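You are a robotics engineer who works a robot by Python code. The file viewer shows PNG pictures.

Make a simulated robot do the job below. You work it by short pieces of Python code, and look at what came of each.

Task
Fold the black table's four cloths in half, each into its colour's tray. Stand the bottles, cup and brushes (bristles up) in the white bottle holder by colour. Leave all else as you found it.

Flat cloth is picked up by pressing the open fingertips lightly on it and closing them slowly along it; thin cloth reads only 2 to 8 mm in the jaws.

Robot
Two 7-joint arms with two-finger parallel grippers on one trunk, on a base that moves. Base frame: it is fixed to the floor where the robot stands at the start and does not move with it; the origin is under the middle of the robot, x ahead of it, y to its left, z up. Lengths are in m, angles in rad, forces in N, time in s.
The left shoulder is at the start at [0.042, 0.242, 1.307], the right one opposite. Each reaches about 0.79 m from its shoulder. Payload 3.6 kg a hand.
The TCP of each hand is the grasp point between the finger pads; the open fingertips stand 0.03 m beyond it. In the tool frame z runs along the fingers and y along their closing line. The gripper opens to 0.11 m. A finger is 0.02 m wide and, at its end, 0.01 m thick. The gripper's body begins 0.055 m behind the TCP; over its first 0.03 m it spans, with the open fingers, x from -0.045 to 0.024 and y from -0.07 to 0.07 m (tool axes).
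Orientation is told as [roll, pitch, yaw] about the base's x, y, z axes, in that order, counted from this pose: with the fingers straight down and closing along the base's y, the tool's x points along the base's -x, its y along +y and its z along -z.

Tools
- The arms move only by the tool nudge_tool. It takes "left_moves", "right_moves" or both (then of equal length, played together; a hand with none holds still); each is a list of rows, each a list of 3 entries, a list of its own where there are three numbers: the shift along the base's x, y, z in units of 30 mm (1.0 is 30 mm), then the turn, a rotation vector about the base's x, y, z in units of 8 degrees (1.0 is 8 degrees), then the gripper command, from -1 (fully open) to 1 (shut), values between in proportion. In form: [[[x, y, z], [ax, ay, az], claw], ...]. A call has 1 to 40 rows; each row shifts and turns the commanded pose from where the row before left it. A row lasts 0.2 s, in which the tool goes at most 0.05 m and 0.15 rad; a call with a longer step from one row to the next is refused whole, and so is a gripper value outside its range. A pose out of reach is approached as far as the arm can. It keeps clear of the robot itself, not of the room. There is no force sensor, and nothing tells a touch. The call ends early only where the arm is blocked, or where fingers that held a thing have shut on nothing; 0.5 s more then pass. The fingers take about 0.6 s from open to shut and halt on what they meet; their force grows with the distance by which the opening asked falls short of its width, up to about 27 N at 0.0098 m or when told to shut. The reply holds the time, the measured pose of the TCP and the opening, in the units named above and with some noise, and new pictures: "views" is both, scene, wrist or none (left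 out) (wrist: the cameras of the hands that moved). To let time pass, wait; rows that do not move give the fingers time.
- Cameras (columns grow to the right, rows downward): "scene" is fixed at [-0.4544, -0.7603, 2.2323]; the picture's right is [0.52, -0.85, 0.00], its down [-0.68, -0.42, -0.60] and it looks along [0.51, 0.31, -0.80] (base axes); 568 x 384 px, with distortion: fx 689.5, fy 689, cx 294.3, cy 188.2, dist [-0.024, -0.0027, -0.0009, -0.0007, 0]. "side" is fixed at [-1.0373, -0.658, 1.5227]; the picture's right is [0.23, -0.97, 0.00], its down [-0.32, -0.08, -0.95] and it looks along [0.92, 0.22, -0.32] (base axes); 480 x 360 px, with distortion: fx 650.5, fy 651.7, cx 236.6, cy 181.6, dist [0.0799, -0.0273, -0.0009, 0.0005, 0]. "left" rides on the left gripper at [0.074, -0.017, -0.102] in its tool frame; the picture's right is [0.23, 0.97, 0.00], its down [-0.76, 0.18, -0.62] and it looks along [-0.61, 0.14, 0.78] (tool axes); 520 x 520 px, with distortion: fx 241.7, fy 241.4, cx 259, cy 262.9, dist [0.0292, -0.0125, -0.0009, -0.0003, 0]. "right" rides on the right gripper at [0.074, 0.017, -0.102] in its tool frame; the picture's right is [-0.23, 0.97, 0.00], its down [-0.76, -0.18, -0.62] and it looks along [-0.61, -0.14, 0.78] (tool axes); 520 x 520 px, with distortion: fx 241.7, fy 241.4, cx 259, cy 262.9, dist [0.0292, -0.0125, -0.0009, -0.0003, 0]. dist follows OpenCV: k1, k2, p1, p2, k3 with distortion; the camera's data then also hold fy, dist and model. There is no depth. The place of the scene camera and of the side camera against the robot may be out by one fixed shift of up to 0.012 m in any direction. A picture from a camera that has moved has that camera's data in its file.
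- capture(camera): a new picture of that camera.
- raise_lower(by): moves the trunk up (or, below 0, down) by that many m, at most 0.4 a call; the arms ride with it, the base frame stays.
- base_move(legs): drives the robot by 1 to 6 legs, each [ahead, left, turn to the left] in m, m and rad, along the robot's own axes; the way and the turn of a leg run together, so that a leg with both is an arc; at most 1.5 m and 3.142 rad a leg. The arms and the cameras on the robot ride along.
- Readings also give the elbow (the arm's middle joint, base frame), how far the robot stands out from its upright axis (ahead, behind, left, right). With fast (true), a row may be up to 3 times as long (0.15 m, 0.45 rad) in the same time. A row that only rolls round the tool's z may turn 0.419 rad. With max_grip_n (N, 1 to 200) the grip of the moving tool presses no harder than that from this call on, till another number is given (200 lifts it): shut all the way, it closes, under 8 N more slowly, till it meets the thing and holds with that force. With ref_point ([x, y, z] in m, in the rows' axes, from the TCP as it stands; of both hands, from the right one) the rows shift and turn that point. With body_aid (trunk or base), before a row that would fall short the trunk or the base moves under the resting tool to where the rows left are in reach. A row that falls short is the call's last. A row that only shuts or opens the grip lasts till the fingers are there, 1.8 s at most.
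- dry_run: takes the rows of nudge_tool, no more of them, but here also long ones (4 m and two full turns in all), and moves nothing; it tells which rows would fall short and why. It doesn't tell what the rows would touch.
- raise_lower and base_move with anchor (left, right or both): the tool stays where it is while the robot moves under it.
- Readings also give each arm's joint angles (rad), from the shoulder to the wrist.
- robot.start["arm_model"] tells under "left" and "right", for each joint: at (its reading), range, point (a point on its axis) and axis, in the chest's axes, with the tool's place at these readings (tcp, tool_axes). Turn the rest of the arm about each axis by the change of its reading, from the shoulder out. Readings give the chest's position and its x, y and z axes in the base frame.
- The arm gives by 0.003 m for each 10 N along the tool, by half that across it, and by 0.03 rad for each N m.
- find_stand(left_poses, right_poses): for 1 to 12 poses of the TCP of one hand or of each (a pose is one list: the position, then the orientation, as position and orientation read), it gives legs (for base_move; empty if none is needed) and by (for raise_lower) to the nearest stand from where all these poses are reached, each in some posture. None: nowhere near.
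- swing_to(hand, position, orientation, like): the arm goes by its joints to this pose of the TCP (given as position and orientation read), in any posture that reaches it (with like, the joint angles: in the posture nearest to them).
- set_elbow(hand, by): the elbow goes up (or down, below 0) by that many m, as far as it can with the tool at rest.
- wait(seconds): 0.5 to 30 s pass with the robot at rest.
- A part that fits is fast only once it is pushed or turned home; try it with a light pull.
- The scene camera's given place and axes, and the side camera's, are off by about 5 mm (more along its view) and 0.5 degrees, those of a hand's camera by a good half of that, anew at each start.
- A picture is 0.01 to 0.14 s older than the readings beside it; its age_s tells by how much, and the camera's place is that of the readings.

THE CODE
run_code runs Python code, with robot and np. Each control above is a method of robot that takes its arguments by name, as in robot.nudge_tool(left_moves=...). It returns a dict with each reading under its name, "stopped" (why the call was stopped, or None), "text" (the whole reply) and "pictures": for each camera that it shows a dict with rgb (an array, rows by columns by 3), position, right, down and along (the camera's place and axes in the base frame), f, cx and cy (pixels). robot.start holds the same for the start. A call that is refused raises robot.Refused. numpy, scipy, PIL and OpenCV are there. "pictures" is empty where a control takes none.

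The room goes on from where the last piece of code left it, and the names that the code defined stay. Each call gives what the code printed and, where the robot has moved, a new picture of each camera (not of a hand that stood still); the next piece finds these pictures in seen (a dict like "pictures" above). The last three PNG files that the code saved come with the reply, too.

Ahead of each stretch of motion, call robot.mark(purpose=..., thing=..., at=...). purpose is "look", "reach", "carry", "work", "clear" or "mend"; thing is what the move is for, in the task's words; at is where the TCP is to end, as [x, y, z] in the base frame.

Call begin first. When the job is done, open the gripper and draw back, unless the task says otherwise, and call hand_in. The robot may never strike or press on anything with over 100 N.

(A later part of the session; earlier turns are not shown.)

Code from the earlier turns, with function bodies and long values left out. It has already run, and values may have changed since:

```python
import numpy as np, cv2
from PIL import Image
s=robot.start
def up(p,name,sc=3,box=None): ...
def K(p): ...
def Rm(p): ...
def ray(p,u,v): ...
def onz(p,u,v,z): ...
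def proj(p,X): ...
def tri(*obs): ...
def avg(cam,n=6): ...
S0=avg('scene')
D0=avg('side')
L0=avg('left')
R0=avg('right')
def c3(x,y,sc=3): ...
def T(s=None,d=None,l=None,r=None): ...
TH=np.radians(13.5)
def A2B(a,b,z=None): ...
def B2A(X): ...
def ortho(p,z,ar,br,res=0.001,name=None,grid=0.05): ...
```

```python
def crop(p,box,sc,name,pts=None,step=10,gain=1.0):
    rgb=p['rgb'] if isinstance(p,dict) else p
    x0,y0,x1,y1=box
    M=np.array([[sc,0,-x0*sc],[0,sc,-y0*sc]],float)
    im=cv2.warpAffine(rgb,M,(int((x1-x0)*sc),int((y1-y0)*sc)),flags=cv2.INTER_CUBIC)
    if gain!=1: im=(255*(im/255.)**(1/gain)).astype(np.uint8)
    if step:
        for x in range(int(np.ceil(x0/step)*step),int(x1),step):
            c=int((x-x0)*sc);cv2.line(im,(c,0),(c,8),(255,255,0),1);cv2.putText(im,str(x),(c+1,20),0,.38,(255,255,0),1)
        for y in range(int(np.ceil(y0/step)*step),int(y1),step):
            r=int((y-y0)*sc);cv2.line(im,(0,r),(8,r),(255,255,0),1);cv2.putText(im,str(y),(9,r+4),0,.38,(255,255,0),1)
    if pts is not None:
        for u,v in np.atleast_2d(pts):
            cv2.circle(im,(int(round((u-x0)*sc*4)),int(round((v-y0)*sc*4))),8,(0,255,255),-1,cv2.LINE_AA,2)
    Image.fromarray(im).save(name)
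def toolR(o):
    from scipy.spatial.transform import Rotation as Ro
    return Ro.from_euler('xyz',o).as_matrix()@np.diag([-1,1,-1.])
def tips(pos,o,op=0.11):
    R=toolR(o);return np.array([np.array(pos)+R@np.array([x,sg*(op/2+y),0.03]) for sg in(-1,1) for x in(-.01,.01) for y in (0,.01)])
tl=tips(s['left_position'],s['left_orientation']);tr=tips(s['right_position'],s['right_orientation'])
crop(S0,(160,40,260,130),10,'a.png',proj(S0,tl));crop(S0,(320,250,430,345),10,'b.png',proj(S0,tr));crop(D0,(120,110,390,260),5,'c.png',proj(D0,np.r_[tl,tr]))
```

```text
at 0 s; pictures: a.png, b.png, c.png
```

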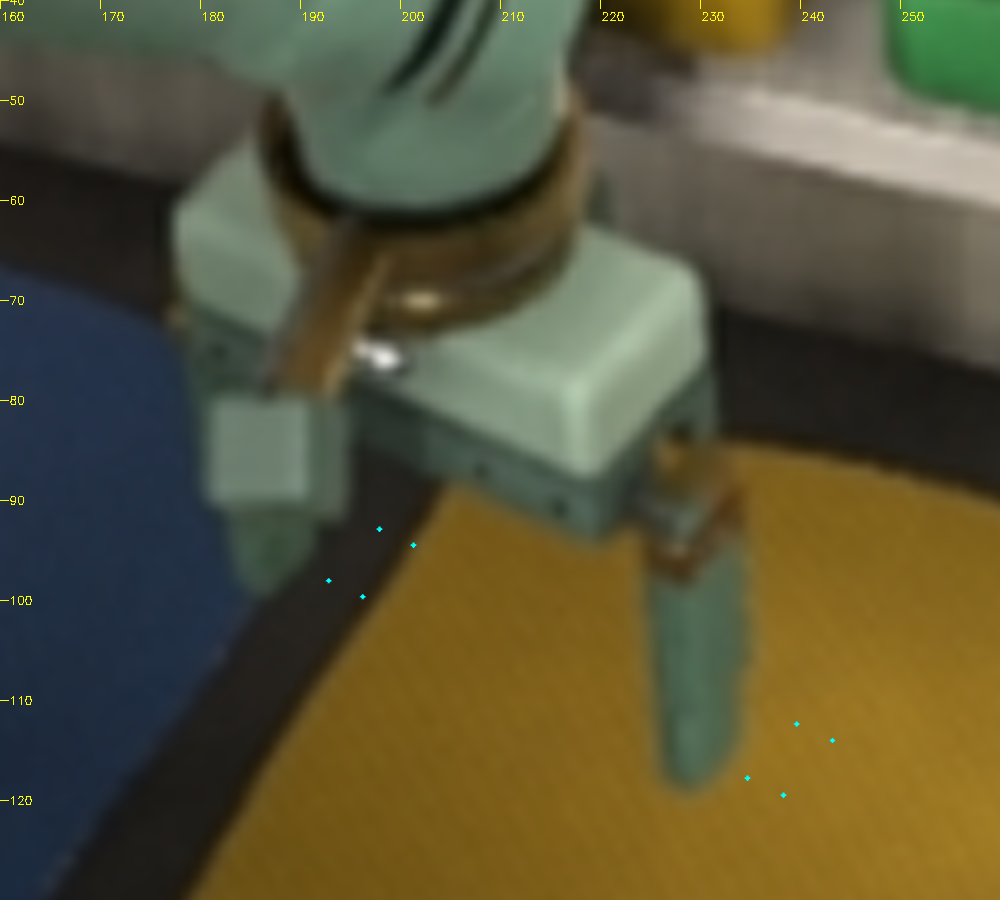

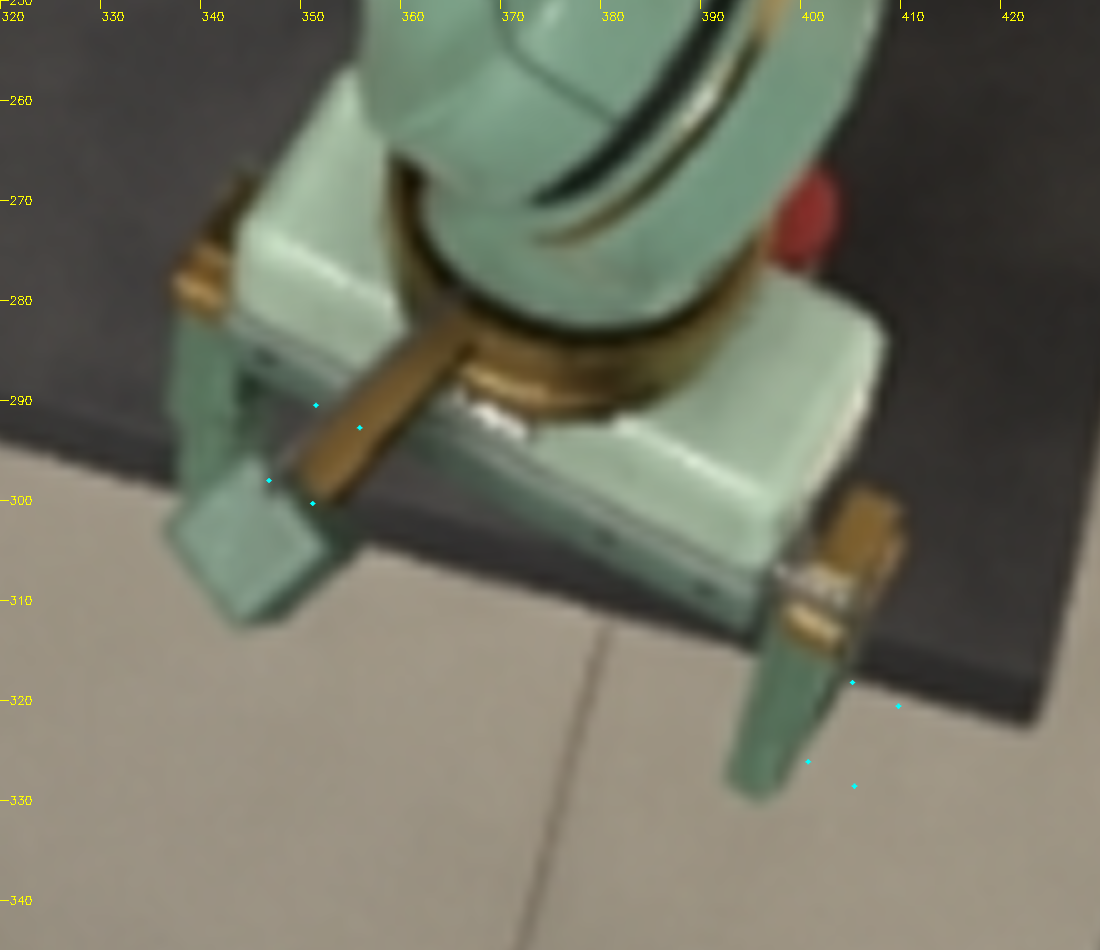

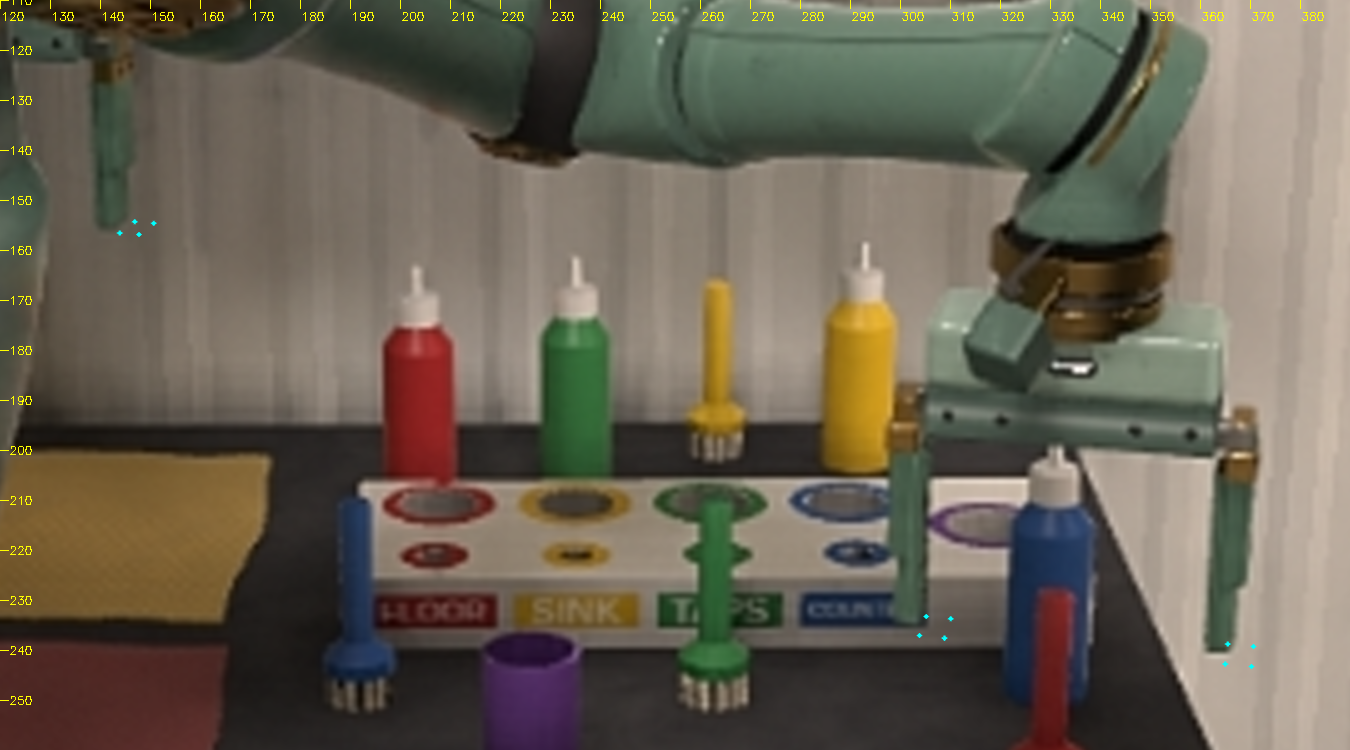

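```python
from scipy.spatial.transform import Rotation as Ro
from scipy.optimize import least_squares
def adj(p,d):
    q=dict(p);q['position']=np.array(p['position'])+d[:3];R=Rm(p)@Ro.from_rotvec(d[3:6]).as_matrix().T
    q['right'],q['down'],q['along']=R;return q
cams={'s':S0,'d':D0,'l':L0,'r':R0}
def F(s=None,d=None,l=None,r=None,t=False,sig=0.6):
    o={}
    if s:o['s']=c3(*s)
    if d:o['d']=c3(*d)
    if l:o['l']=c3(*l,2.5)
    if r:o['r']=c3(*r,2.5)
    return dict(o=o,t=t,sig=sig)
feats={'tFR':F(s=(1276,950),d=(1126,868),r=(565,640),t=True,sig=1),
'yFR':F(s=(872,297),d=(523,604),l=(531,735),t=True),'yNL':F(s=(517,427),l=(886,451),t=True),'yNR':F(d=(497,703),l=(489,451),t=True),
'rNR':F(s=(660,759),d=(459,854),t=True),'rFR':F(d=(498,719),l=(467,395),t=True),'bFL':F(s=(356,180),l=(1139,729),t=True),'tBL':F(s=(355,141),l=(1142,771),t=True,sig=1),
'tBR':F(s=(1400,375),d=(1007,587),t=True,sig=1),
'Y':F(s=(1013,457),d=(706,633),l=(196,580)),'G':F(s=(1096,479),d=(787,632),l=(80,583)),'B':F(s=(1182,501),d=(869,632)),'P':F(s=(1261,552),d=(955,645),sig=1),
'r':F(d=(621,664),l=(270,467),r=(1278,785)),'y':F(d=(706,664),l=(136,468)),'b':F(s=(1163,567),d=(875,662)),
'bb':F(d=(574,631),l=(187,303)),'yb':F(s=(1168,275),d=(792,501)),'Rt':F(s=(955,258),d=(611,491)),'Gt':F(s=(1062,270),d=(707,486)),'Bt':F(s=(1265,604),d=(996,598)),
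'cup':F(s=(899,665),d=(680,720),r=(1236,644),sig=1),'shFR':F(s=(1449,315),d=(1079,281),sig=1),'l1':F(s=(1165,213),d=(831,243)),'l2':F(s=(1337,251),d=(975,243)),'l3':F(s=(978,172),d=(668,243))}
known=[('s',tl[:4].mean(0),(229.6,116.0)),('s',tl[4:].mean(0),(187.7,96.5)),('s',tr[:4].mean(0),(396.5,324.6)),('d',tl[:4].mean(0),(142.3,154.8)),('d',tr[4:].mean(0),(302.3,233.5)),('d',tr[:4].mean(0),(364,238.6))]
names=list(feats)
X0=np.array([tri(*[(cams[c],*uv) for c,uv in feats[n]['o'].items()])[0] for n in names])
def res(x):
    C={c:adj(cams[c],x[6*i:6*i+6]) for i,c in enumerate('sdlr')};zt=x[24];X=x[25:].reshape(-1,3);r=[]
    for n,P in zip(names,X):
        for c,uv in feats[n]['o'].items(): r+=list((proj(C[c],P)[0]-uv)/feats[n]['sig'])
        if feats[n]['t']: r.append((P[2]-zt)/0.001)
    for c,P,uv in known: r+=list((proj(C[c],P)[0]-uv)/1.2)
    for i,(sp,sr) in enumerate([(.009,.007),(.009,.007),(.003,.005),(.003,.005)]):
        r+=list(x[6*i:6*i+3]/sp)+list(x[6*i+3:6*i+6]/sr)
    hz=[X[names.index(n)][2] for n in 'YGBPryb']; r+=list((np.array(hz)-np.mean(hz))/0.0005)
    return np.array(r)
sol=least_squares(res,np.r_[np.zeros(24),0.828,X0.ravel()],loss='soft_l1')
x=sol.x;print(x[:24].reshape(4,6),x[24],np.sqrt(np.mean(res(x)**2)))
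for n,P in zip(names,x[25:].reshape(-1,3)):print(n,P,B2A(P))
dS,dD,dL,dR=x[:24].reshape(4,6)
S1,D1,L1,R1=adj(S0,dS),adj(D0,dD),adj(L0,dL),adj(R0,dR)
ZT=x[24]
ortho(L1,ZT,(0.05,0.85),(-0.75,0.6),name='a.png');ortho(S1,ZT,(0.05,0.85),(-0.75,0.6),name='b.png');ortho(S1,1.24,(0.3,0.85),(-0.75,0.6),name='c.png');
```

```text
[[ 0.0039  0.0019 -0.0031 -0.0093 -0.0059 -0.0067]
 [ 0.0006  0.0007 -0.0042 -0.0003  0.0001 -0.0077]
 [-0.0021  0.0012  0.0006  0.0024  0.0018  0.0087]
 [ 0.0011 -0.0008  0.0014  0.0007 -0.0013 -0.0035]] 0.8164376977649601 0.40654500386210973
tFR [ 0.3127 -0.6637  0.8162] [ 0.1492 -0.7183  0.8162]
yFR [ 0.7369 -0.0509  0.8165] [ 0.7047 -0.2215  0.8165]
yNL [0.4318 0.1375 0.8164] [0.4519 0.0329 0.8164]
yNR [ 0.489  -0.1056  0.8165] [ 0.4508 -0.2168  0.8165]
rNR [ 0.2113 -0.1722  0.8168] [ 0.1652 -0.2168  0.8168]
rFR [ 0.4581 -0.1198  0.8165] [ 0.4174 -0.2234  0.8165]
bFL [0.6076 0.4682 0.8163] [0.7001 0.3134 0.8163]
tBL [0.6531 0.5085 0.8165] [0.7537 0.342  0.8165]
tBR [ 0.9063 -0.5208  0.8163] [ 0.7597 -0.718   0.8163]
Y [ 0.6009 -0.2745  0.8568] [ 0.5202 -0.4072  0.8568]
G [ 0.6197 -0.3464  0.8568] [ 0.5217 -0.4815  0.8568]
B [ 0.6354 -0.4208  0.8569] [ 0.5196 -0.5575  0.8569]
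P [ 0.6207 -0.5016  0.8568] [ 0.4865 -0.6327  0.8568]
r [ 0.5104 -0.2176  0.8569] [ 0.4455 -0.3307  0.8569]
y [ 0.5288 -0.2907  0.8568] [ 0.4463 -0.4061  0.8568]
b [ 0.5637 -0.4377  0.8569] [ 0.4459 -0.5572  0.8569]
bb [ 0.4145 -0.2041  0.9233] [ 0.3554 -0.2952  0.9233]
yb [ 0.8085 -0.3139  0.923 ] [ 0.7129 -0.4939  0.923 ]
Rt [ 0.6983 -0.1571  0.9558] [ 0.6423 -0.3158  0.9558]
Gt [ 0.7336 -0.2439  0.9564] [ 0.6564 -0.4084  0.9564]
Bt [ 0.504  -0.5437  0.9491] [ 0.3632 -0.6463  0.9491]
cup [ 0.3485 -0.3107  0.8811] [ 0.2663 -0.3835  0.8811]
shFR [ 0.6133 -0.5906  1.1958] [ 0.4585 -0.7174  1.1958]
l1 [ 0.5685 -0.3886  1.2276] [ 0.4621 -0.5106  1.2276]
l2 [ 0.5982 -0.5057  1.2267] [ 0.4636 -0.6314  1.2267]
l3 [ 0.536  -0.2569  1.228 ] [ 0.4612 -0.3749  1.228 ]
at 0 s; pictures: a.png, b.png, c.png
```

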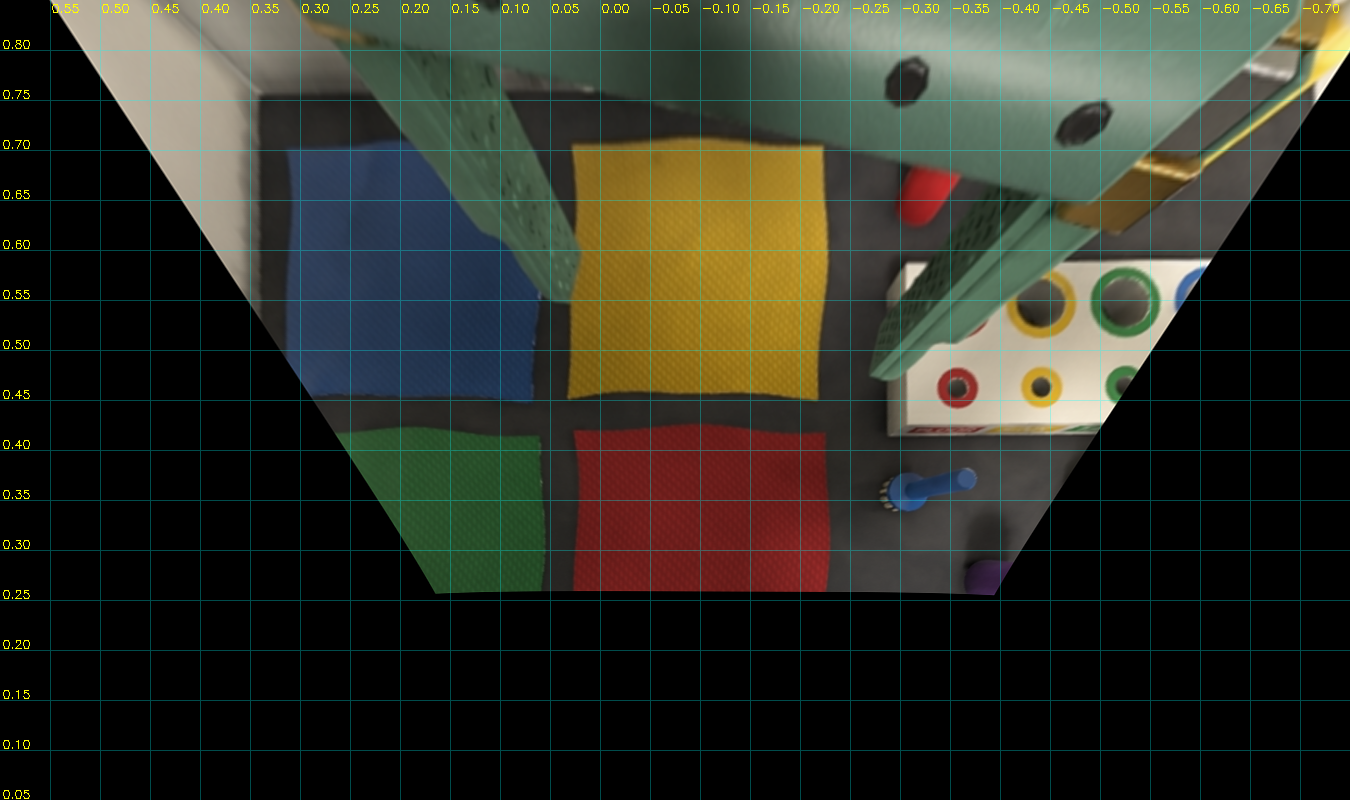

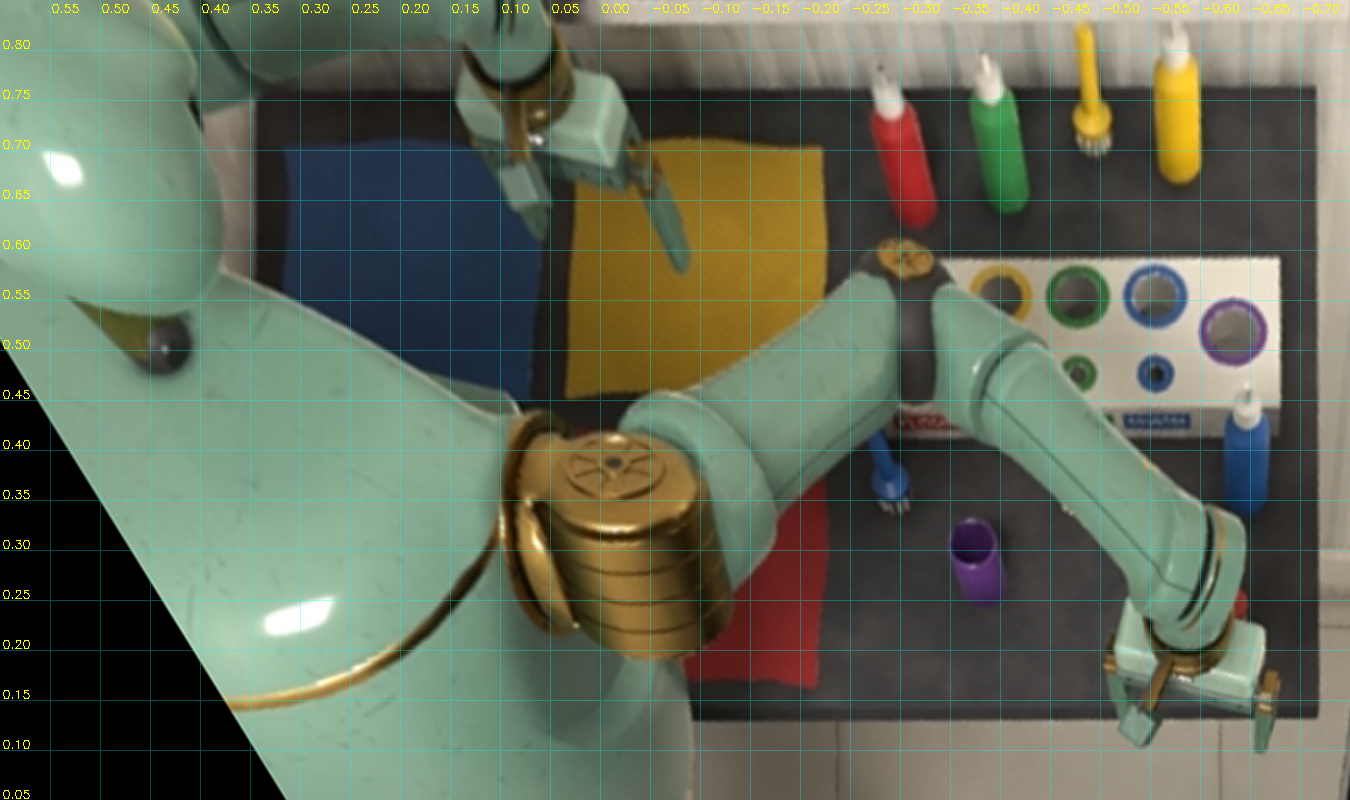

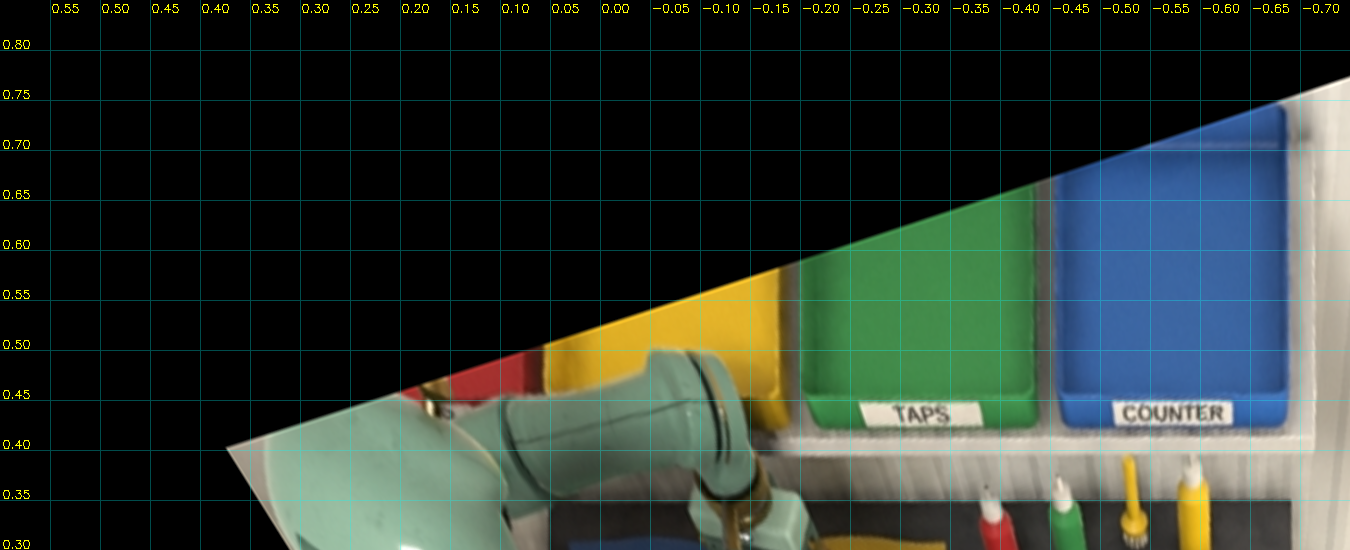

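```python
print('cab floor corner',B2A(onz(R1,*c3(547,297,2.5),0)),B2A(onz(R1,*c3(390,0,2.5),0)),B2A(onz(R1,*c3(400,500,2.5),0)))
print('skirting left',B2A(onz(S1,*c3(212,1040),0)),B2A(onz(S1,*c3(150,1150),0)))
print('skirting back',B2A(onz(S1,*c3(1400,870),0)),B2A(onz(S1,*c3(1310,850),0)))
for sp,dp in [((1385,970),(1325,355)),((1330,1100),(1295,625))]:
    X,e=tri((S1,*c3(*sp)),(D1,*c3(*dp)));print('handle',B2A(X),e)
for u,v in [(1300,0),(1245,700),(1208,1075)]:
    o,d=ray(D1,*c3(u,v));print('cab edge side ray',B2A(o),B2A(d))
for u,v in [(1700,185),(1380,960),(1285,1145)]:
    o,d=ray(S1,*c3(u,v));print('cab edge scene ray',B2A(o),B2A(d))
r=robot.dry_run(left_moves=[[[0,0,-3],[0,0,1],-1]])
print({k:v for k,v in r.items()})
try:
    r=robot.find_stand(left_poses=[list(A2B(0.5,0.19,0.85))+[0,0,TH]],right_poses=[list(A2B(0.66,0.19,0.85))+[0,0,TH]]);print(r)
except Exception as e: print(e)
print([m for m in dir(robot) if not m.startswith('_')])
```

```text
cab floor corner [ 0.0284 -0.7814  0.    ] [-0.3346 -0.7844  0.    ] [ 0.1918 -1.226   0.    ]
skirting left [0.1035 0.3775 0.    ] [-0.0352  0.3799  0.    ]
skirting back [ 0.7434 -0.8915  0.    ] [ 0.7373 -0.7812  0.    ]
handle [-0.0864 -0.7482  1.2618] [0.0017, 0.0017]
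handle [-0.0888 -0.7487  1.1005] [0.0001, 0.0001]
cab edge side ray [-1.1615 -0.3972  1.5185] [ 0.9571 -0.2838 -0.0592]
cab edge side ray [-1.1615 -0.3972  1.5185] [ 0.8835 -0.2689 -0.3835]
cab edge side ray [-1.1615 -0.3972  1.5185] [ 0.8041 -0.2433 -0.5424]
cab edge scene ray [-0.6151 -0.6323  2.2292] [ 0.7659 -0.1472 -0.6259]
cab edge scene ray [-0.6151 -0.6323  2.2292] [ 0.4809 -0.0999 -0.8711]
cab edge scene ray [-0.6151 -0.6323  2.2292] [ 0.3983 -0.0784 -0.9139]
{'stopped': None, 'text': 'every row is in reach', 'every row is in reach': '', 'pictures': {}}
{'stopped': None, 'text': 'legs: None\nby: None', 'legs': None, 'by': None, 'pictures': {}}
['Refused', 'start']
at 0 s; pictures: scene, side
```

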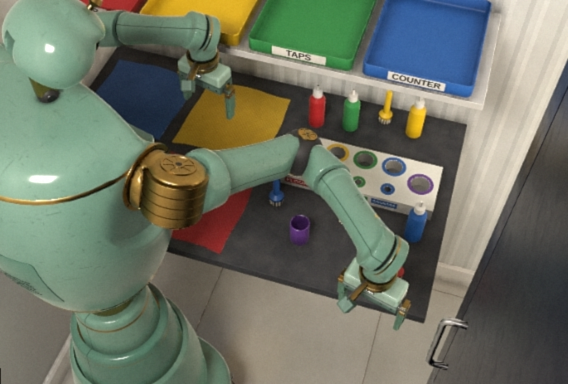

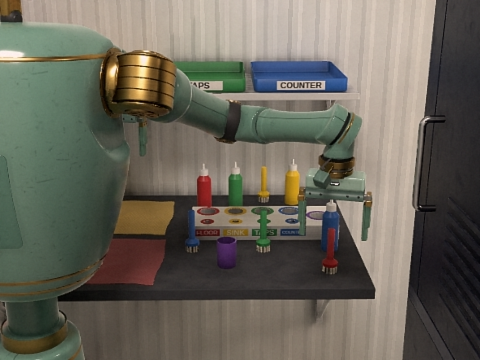

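```python
AM=s['arm_model']
def rotm(ax,t):
    ax=np.array(ax,float);ax=ax/np.linalg.norm(ax);Kx=np.array([[0,-ax[2],ax[1]],[ax[2],0,-ax[0]],[-ax[1],ax[0],0]]);return np.eye(3)+np.sin(t)*Kx+(1-np.cos(t))*Kx@Kx
ARM={h:dict(at=np.array(AM[h]['at']),rng=np.array(AM[h]['range']),pt=np.array(AM[h]['point']),ax=np.array([np.array(a)/np.linalg.norm(a) for a in AM[h]['axis']]),tcp=np.array(AM[h]['tcp']),R=np.array(AM[h]['tool_axes']).T) for h in('left','right')}
def chest_of(r): return np.array(r['chest position']),np.array(r['chest axes']).T
def fk(h,q,ch):
    m=ARM[h];R=ch[1].copy();t=ch[0].copy();P=[];Ax=[]
    for i in range(7):
        p=R@m['pt'][i]+t;P.append(p);Ax.append(R@m['ax'][i])
        R=R@rotm(m['ax'][i],q[i]-m['at'][i]);t=p-R@m['pt'][i]
    return R@m['tcp']+t,R@m['R'],np.array(P),np.array(Ax)
ch0=chest_of(s)
for h in('left','right'):
    p,R,P,Ax=fk(h,s[h+'_joint angles'],ch0);print(p,s[h+'_position']);print(R-toolR(s[h+'_orientation']));print(B2A(P))
    print('zero pose');p,R,P,Ax=fk(h,np.zeros(7),(np.zeros(3),np.eye(3)));print(P,Ax,p,R)
def overlay(p,r,name,sc=3):
    im=cv2.resize(p['rgb'],None,fx=sc,fy=sc,interpolation=cv2.INTER_CUBIC);ch=chest_of(r)
    for h in('left','right'):
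        t,R,P,Ax=fk(h,r[h+'_joint angles'],ch)
        for X,rad in zip(list(P[1:])+[t],[.07,.06,.05,.05,.05,.05,.01]):
            uv=(proj(p,X)[0]+.5)*sc;d=(X-p['position'])@p['along']
            cv2.circle(im,tuple(uv.astype(int)),int(rad/d*p['f']*sc),(0,255,255),1);cv2.circle(im,tuple(uv.astype(int)),2,(255,0,0),-1)
    for z in np.arange(0.4,1.7,0.1):
        X=np.array([0,0,z]);uv=(proj(p,X)[0]+.5)*sc;cv2.putText(im,'+%.1f'%z,tuple((uv+[-7,4]).astype(int)),0,.5,(255,255,0),1)
    Image.fromarray(im).save(name)
overlay(S1,s,'a.png');overlay(D1,s,'b.png')
```

```text
[ 0.4093 -0.025   1.0928] [0.4098, -0.0247, 1.0924]
[[ 0.      0.0006  0.0013]
 [ 0.0007  0.     -0.0012]
 [-0.0013 -0.0012  0.    ]]
[[ 0.0812  0.1589  1.3074]
 [ 0.0971  0.2251  1.3074]
 [ 0.1854  0.2146  1.2779]
 [ 0.3903  0.1621  1.2162]
 [ 0.4094  0.0686  1.2316]
 [ 0.392  -0.1197  1.2829]
 [ 0.392  -0.1197  1.2279]]
zero pose
[[ 0.0194  0.1739  0.0002]
 [ 0.0194  0.242   0.0002]
 [ 0.0195  0.2419 -0.0934]
 [ 0.0487  0.2418 -0.3118]
 [ 0.0196  0.2418 -0.404 ]
 [ 0.0197  0.2417 -0.5999]
 [ 0.0197  0.2416 -0.6549]] [[ 0.     -1.      0.0002]
 [ 1.      0.      0.0004]
 [-0.0004  0.0003  1.    ]
 [ 0.0001 -1.      0.0003]
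 [-0.0004  0.0004  1.    ]
 [-0.0002 -0.8657  0.5005]
 [-0.0005  0.0004  1.    ]] [ 0.0197  0.2416 -0.79  ] [[-1.      0.      0.0005]
 [ 0.0001  1.     -0.0004]
 [-0.0004 -0.0004 -1.    ]]
[ 0.1702 -0.5746  1.0249] [0.1707, -0.5744, 1.0244]
[[ 0.     -0.0002  0.0003]
 [-0.0002  0.     -0.0003]
 [-0.0002 -0.0003  0.    ]]
[[ 0.0002 -0.1788  1.3074]
 [-0.0157 -0.245   1.3074]
 [ 0.0621 -0.2807  1.2695]
 [ 0.2311 -0.3904  1.1805]
 [ 0.1788 -0.4715  1.1841]
 [ 0.0327 -0.5983  1.215 ]
 [ 0.0323 -0.5983  1.1599]]
zero pose
[[ 0.0194 -0.1734  0.0003]
 [ 0.0194 -0.2415  0.0003]
 [ 0.0195 -0.2415 -0.0933]
 [ 0.0488 -0.2416 -0.3117]
 [ 0.0197 -0.2416 -0.4038]
 [ 0.0197 -0.2417 -0.5997]
 [ 0.0197 -0.2417 -0.6547]] [[ 0.     -1.      0.0002]
 [-1.     -0.     -0.0005]
 [ 0.0005 -0.0002 -1.    ]
 [-0.0001 -1.      0.0002]
 [ 0.0004 -0.0003 -1.    ]
 [ 0.0001 -0.866  -0.5   ]
 [ 0.0005 -0.0002 -1.    ]] [ 0.0197 -0.2417 -0.7897] [[-1.      0.      0.0005]
 [ 0.      1.     -0.0002]
 [-0.0004 -0.0002 -1.    ]]
at 0 s; pictures: a.png, b.png
```

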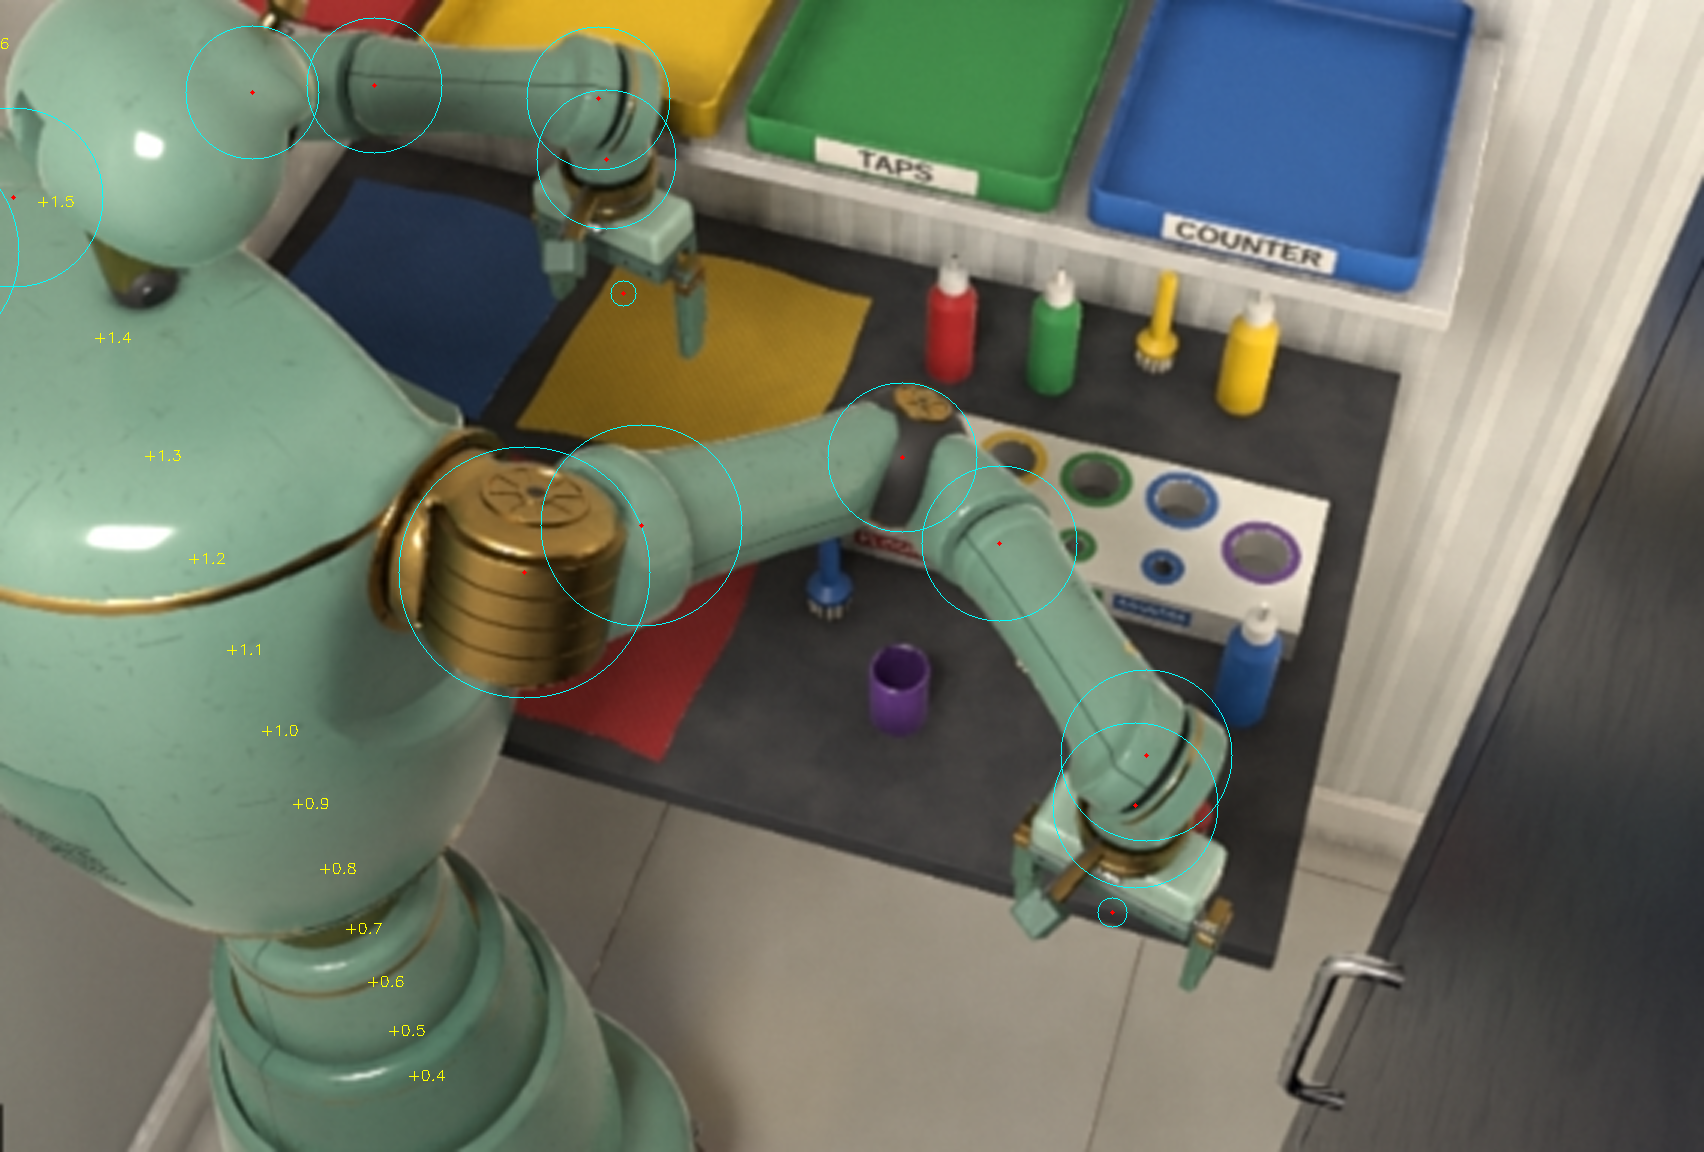

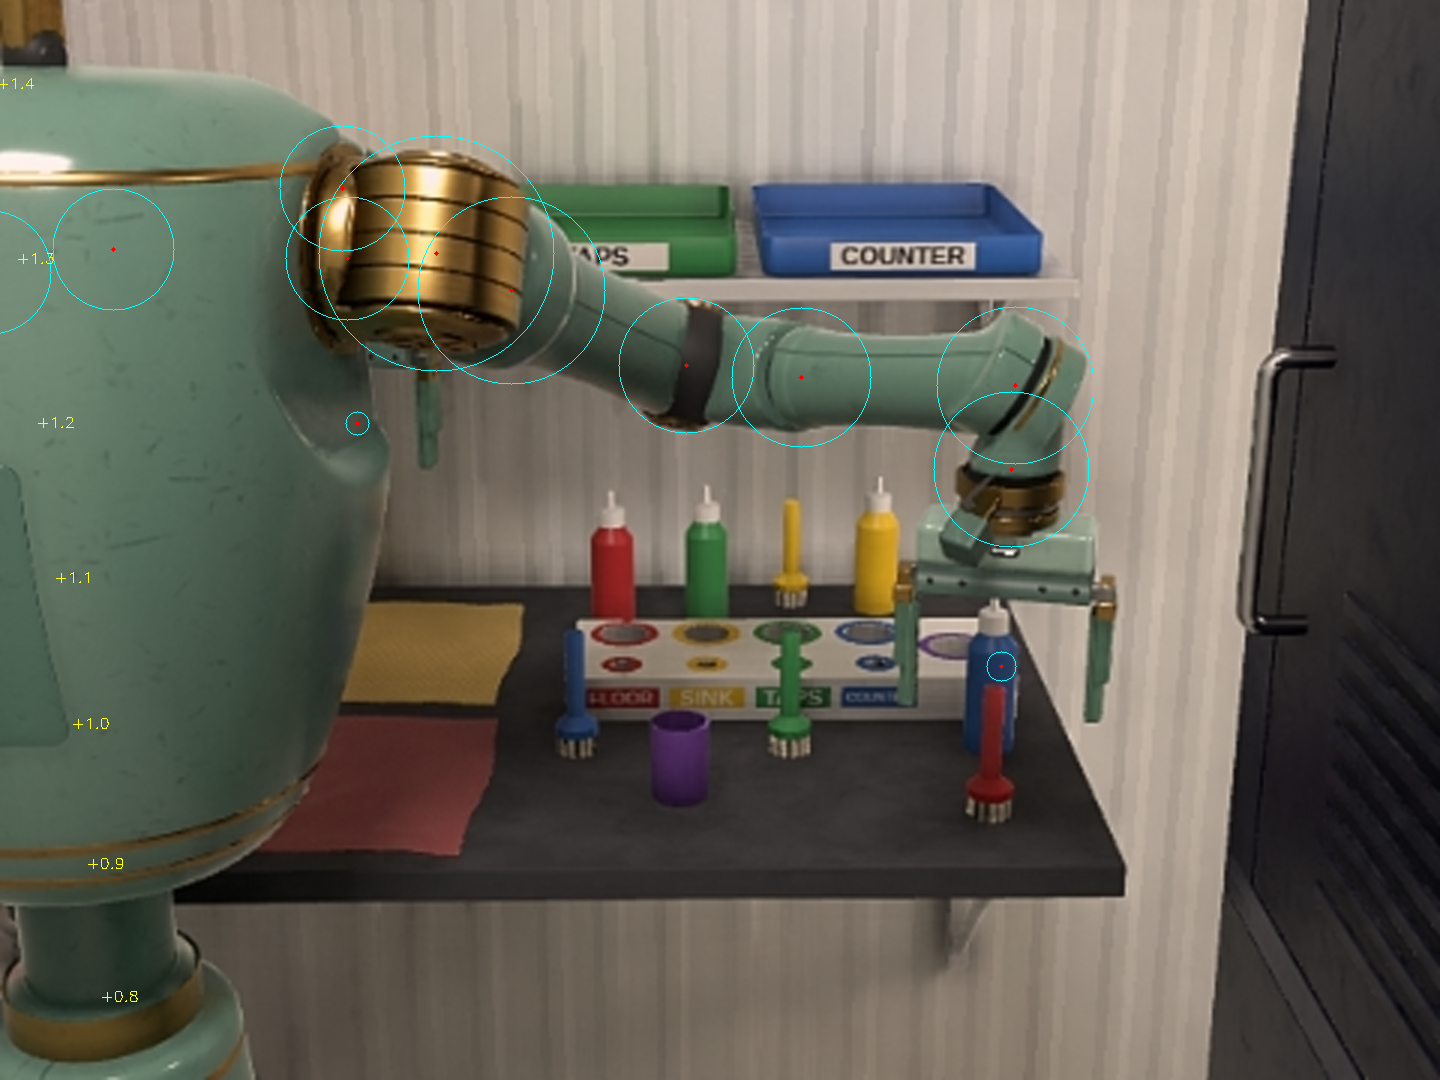

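```python
import time
RT=Ro.from_rotvec([0,0,TH]).as_matrix()
D0m=np.diag([-1,1,-1.])
def Rx(d): return Ro.from_rotvec([np.radians(d),0,0]).as_matrix()
def Ry(d): return Ro.from_rotvec([0,np.radians(d),0]).as_matrix()
def Rz(d): return Ro.from_rotvec([0,0,np.radians(d)]).as_matrix()
def ori(yaw=0,fwd=0,side=0):
    # table-frame tool matrix: yaw about z; fwd: fingers tip toward local +a (about closing axis); side: fingers tip toward local +b
    return Rz(yaw)@Rx(side)@Ry(-fwd)@D0m
def pose6(p,R): 
    return list(RT@np.array(p,float))+list(Ro.from_matrix(RT@R@D0m.T).as_euler('xyz'))
def fs(L=None,R=None):
    kw={}
    if L: kw['left_poses']=[pose6(*x) for x in L]
    if R: kw['right_poses']=[pose6(*x) for x in R]
    r=robot.find_stand(**kw);return r['legs'],r['by']
z=0.846
for nm,(a0,b0) in dict(red=(.292,-.097),green=(.29,.18),yel=(.579,-.096),blue=(.578,.19)).items():
    print(nm,'along b',fs([((a0,b0+.085,z),ori(-90))],[((a0,b0-.085,z),ori(-90))]))
    print(nm,'along a Rfar',fs([((a0-.085,b0,z),ori(0,25))],[((a0+.085,b0,z),ori(0,25))]))
    print(nm,'along a Lfar',fs([((a0+.085,b0,z),ori(0,25))],[((a0-.085,b0,z),ori(0,25))]))
for a in (.55,.6,.65,.7):
    print(a,fs([((a,0.1,z),ori(0))]))
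for nm,b0 in dict(red=.192,yel=-.062,green=-.317,blue=-.572).items():
    print(nm,'tray Rfar',fs([((.52,b0+.06,1.36),ori(0,15,20)),((.52,b0-.06,1.24),ori(0,15,40))],[((.685,b0+.06,1.36),ori(0,15,20)),((.685,b0-.06,1.24),ori(0,15,40))]))
    print(nm,'tray Lfar',fs([((.685,b0-.06,1.36),ori(0,15,-20)),((.685,b0+.06,1.24),ori(0,15,-40))],[((.52,b0-.06,1.36),ori(0,15,-20)),((.52,b0+.06,1.24),ori(0,15,-40))]))
```

```text
red along b ([], 0.0)
red along a Rfar ([[0.0, 0.075, 0.0]], 0.0)
red along a Lfar ([[-0.075, -0.15, 0.0]], 0.0)
green along b ([], -0.1)
green along a Rfar ([[0.0, 0.0, 1.047]], 0.0)
green along a Lfar ([[-0.15, 0.0, 0.0], [0.0, 0.0, 0.262]], -0.1)
yel along b ([], -0.4)
yel along a Rfar ([[0.075, -0.075, 0.0], [0.0, 0.0, 0.524]], -0.1)
yel along a Lfar ([], -0.4)
blue along b (None, None)
blue along a Rfar ([[0.0, -0.075, 0.0], [0.0, 0.0, 1.047]], -0.2)
blue along a Lfar ([[0.0, 0.075, 0.0], [0.0, 0.0, 0.262]], -0.1)
0.55 ([], -0.1)
0.6 ([], -0.2)
0.65 ([], -0.3)
0.7 ([], -0.4)
red tray Rfar (None, None)
red tray Lfar (None, None)
yel tray Rfar (None, None)
yel tray Lfar (None, None)
green tray Rfar (None, None)
green tray Lfar (None, None)
blue tray Rfar ([[0.675, -0.825, 0.0], [0.0, 0.0, 1.571]], 0.0)
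blue tray Lfar (None, None)
at 0 s; pictures: scene, side
```

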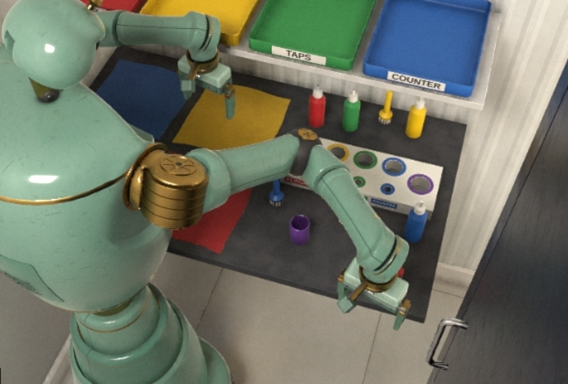

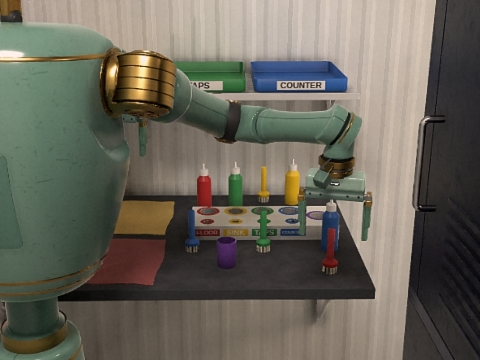

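```python
U=0.03;UA=np.radians(8)
def cur(r,h): return RT.T@np.array(r[h+'_position']),RT.T@toolR(r[h+'_orientation'])
def row(p0,R0,p1,R1,g): return [list(map(float,RT@(np.array(p1)-np.array(p0))/U)),list(map(float,RT@Ro.from_matrix(R1@R0.T).as_rotvec()/UA)),float(g)]
def dry(L=None,R=None,st=None):
    st=st or s;kw={}
    for h,W in(('left',L),('right',R)):
        if W:
            p,Rr=cur(st,h);rows=[]
            for w in W: rows.append(row(p,Rr,w[0],w[1],-1));p,Rr=w[0],w[1]
            kw[h+'_moves']=rows
    return robot.dry_run(**kw)['text']
for a in (.5,.55,.6,.65,.7,.75,.8,.85,.9):
    print(a,dry([((a,0.1,0.846),ori(0))]))
for a in (.55,.6,.65,.7,.75,.8,.85):
    print(a,dry([((a,0.1,1.3),ori(0))]))
```

```text
0.5 every row is in reach
0.55 every row is in reach
0.6 every row is in reach
0.65 left hand would fall short: row 1 (row 1: the arm is stretched; short by 0.036 m and 0.017 rad; the last pose is in reach with the trunk moved by -0.15 m; with body_aid the robot looks for a place from which the rows are in reach)
0.7 left hand would fall short: row 1 (row 1: the arm is stretched; short by 0.098 m and 0.052 rad; the last pose is in reach with the trunk moved by -0.2 m; with body_aid the robot looks for a place from which the rows are in reach)
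0.75 left hand would fall short: row 1 (row 1: the arm is stretched; short by 0.156 m and 0.07 rad; the last pose is in reach with the trunk moved by -0.35 m; with body_aid the robot looks for a place from which the rows are in reach)
0.8 left hand would fall short: row 1 (row 1: the arm is stretched; short by 0.212 m and 0.105 rad; the last pose is in reach with the trunk moved by -0.35 m; with body_aid the robot looks for a place from which the rows are in reach)
0.85 left hand would fall short: row 1 (row 1: the arm is stretched; short by 0.266 m and 0.122 rad; no clear posture reaches the last pose from here; it does with the base 0.2 m ahead and 0.0 to the left and the trunk moved by -0.15; with body_aid the robot looks for a place from which the rows are in reach)
0.9 left hand would fall short: row 1 (row 1: the arm is stretched; short by 0.318 m and 0.122 rad; no clear posture reaches the last pose from here; it does with the base 0.2 m ahead and 0.0 to the left and the trunk moved by -0.3; with body_aid the robot looks for a place from which the rows are in reach)
0.55 every row is in reach
0.6 every row is in reach
0.65 every row is in reach
0.7 left hand would fall short: row 1 (row 1: the arm is stretched; short by 0.056 m and 0.035 rad; no clear posture reaches the last pose from here; it does with the base 0.1 m ahead and 0.0 to the left; it does with the tool turned by [0.122, -0.506, 0.0] rad about the base axes; with body_aid the robot looks for a place from which the rows are in reach)
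0.75 left hand would fall short: row 1 (row 1: the arm is stretched; short by 0.12 m and 0.07 rad; no clear posture reaches the last pose from here; it does with the base 0.2 m ahead and 0.0 to the left; with body_aid the robot looks for a place from which the rows are in reach)
0.8 left hand would fall short: row 1 (row 1: the arm is stretched; short by 0.18 m and 0.087 rad; no clear posture reaches the last pose from here; it does with the base 0.2 m ahead and 0.0 to the left; with body_aid the robot looks for a place from which the rows are in reach)
0.85 left hand would fall short: row 1 (row 1: the arm is stretched; short by 0.237 m and 0.105 rad; no clear posture reaches the last pose from here; it does with the base 0.3 m ahead and 0.0 to the left; with body_aid the robot looks for a place from which the rows are in reach)
at 0 s; pictures: scene, side
```

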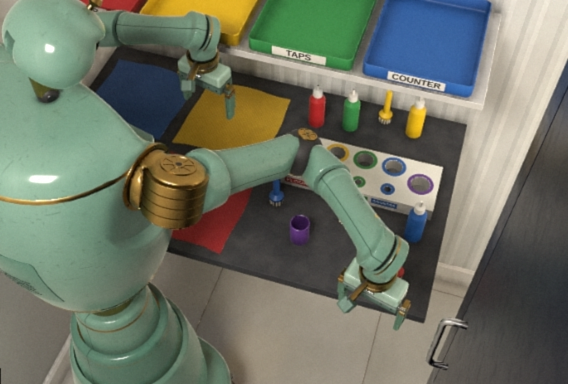

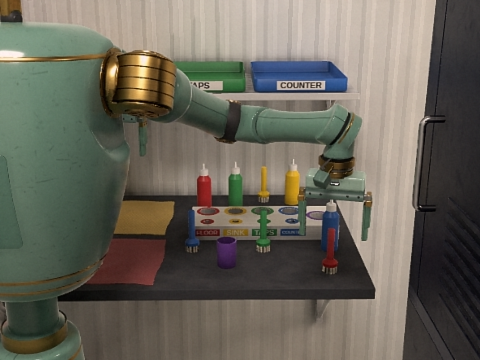

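```python
import re
def probe(d,c,lo=0.6,hi=1.3):
    d=np.array(d,float);d/=np.linalg.norm(d);fw=np.degrees(np.arctan2(d[0],-d[2]));best=None
    for i in range(7):
        m=(lo+hi)/2;p=RT.T@(np.array(c)+d*m)
        t=dry([(p,ori(-13.5,fw))])
        mm=re.search(r'in reach with the trunk moved by (-?[\d.]+)',t)
        if 'every row' in t or mm or 'other posture' in t: lo=m;best=mm.group(1) if mm else '0'
        else: hi=m
    return round(lo,3),best
t0=time.time()
for z in (0.8,0.9,1.0,1.1,1.2,1.3,1.45,1.6):
    print(z,probe([1,0,0],[0,0.24,z]),round(time.time()-t0))
```

```text
0.8 (0.977, '-0.4') 2
0.9 (0.983, '-0.4') 3
1.0 (0.977, '-0.4') 5
1.1 (0.95, '-0.4') 6
1.2 (0.906, '-0.35') 8
1.3 (0.862, '-0.2') 9
1.45 (0.819, '0') 10
1.6 (0.813, '0.25') 12
at 0 s; pictures: scene, side
```

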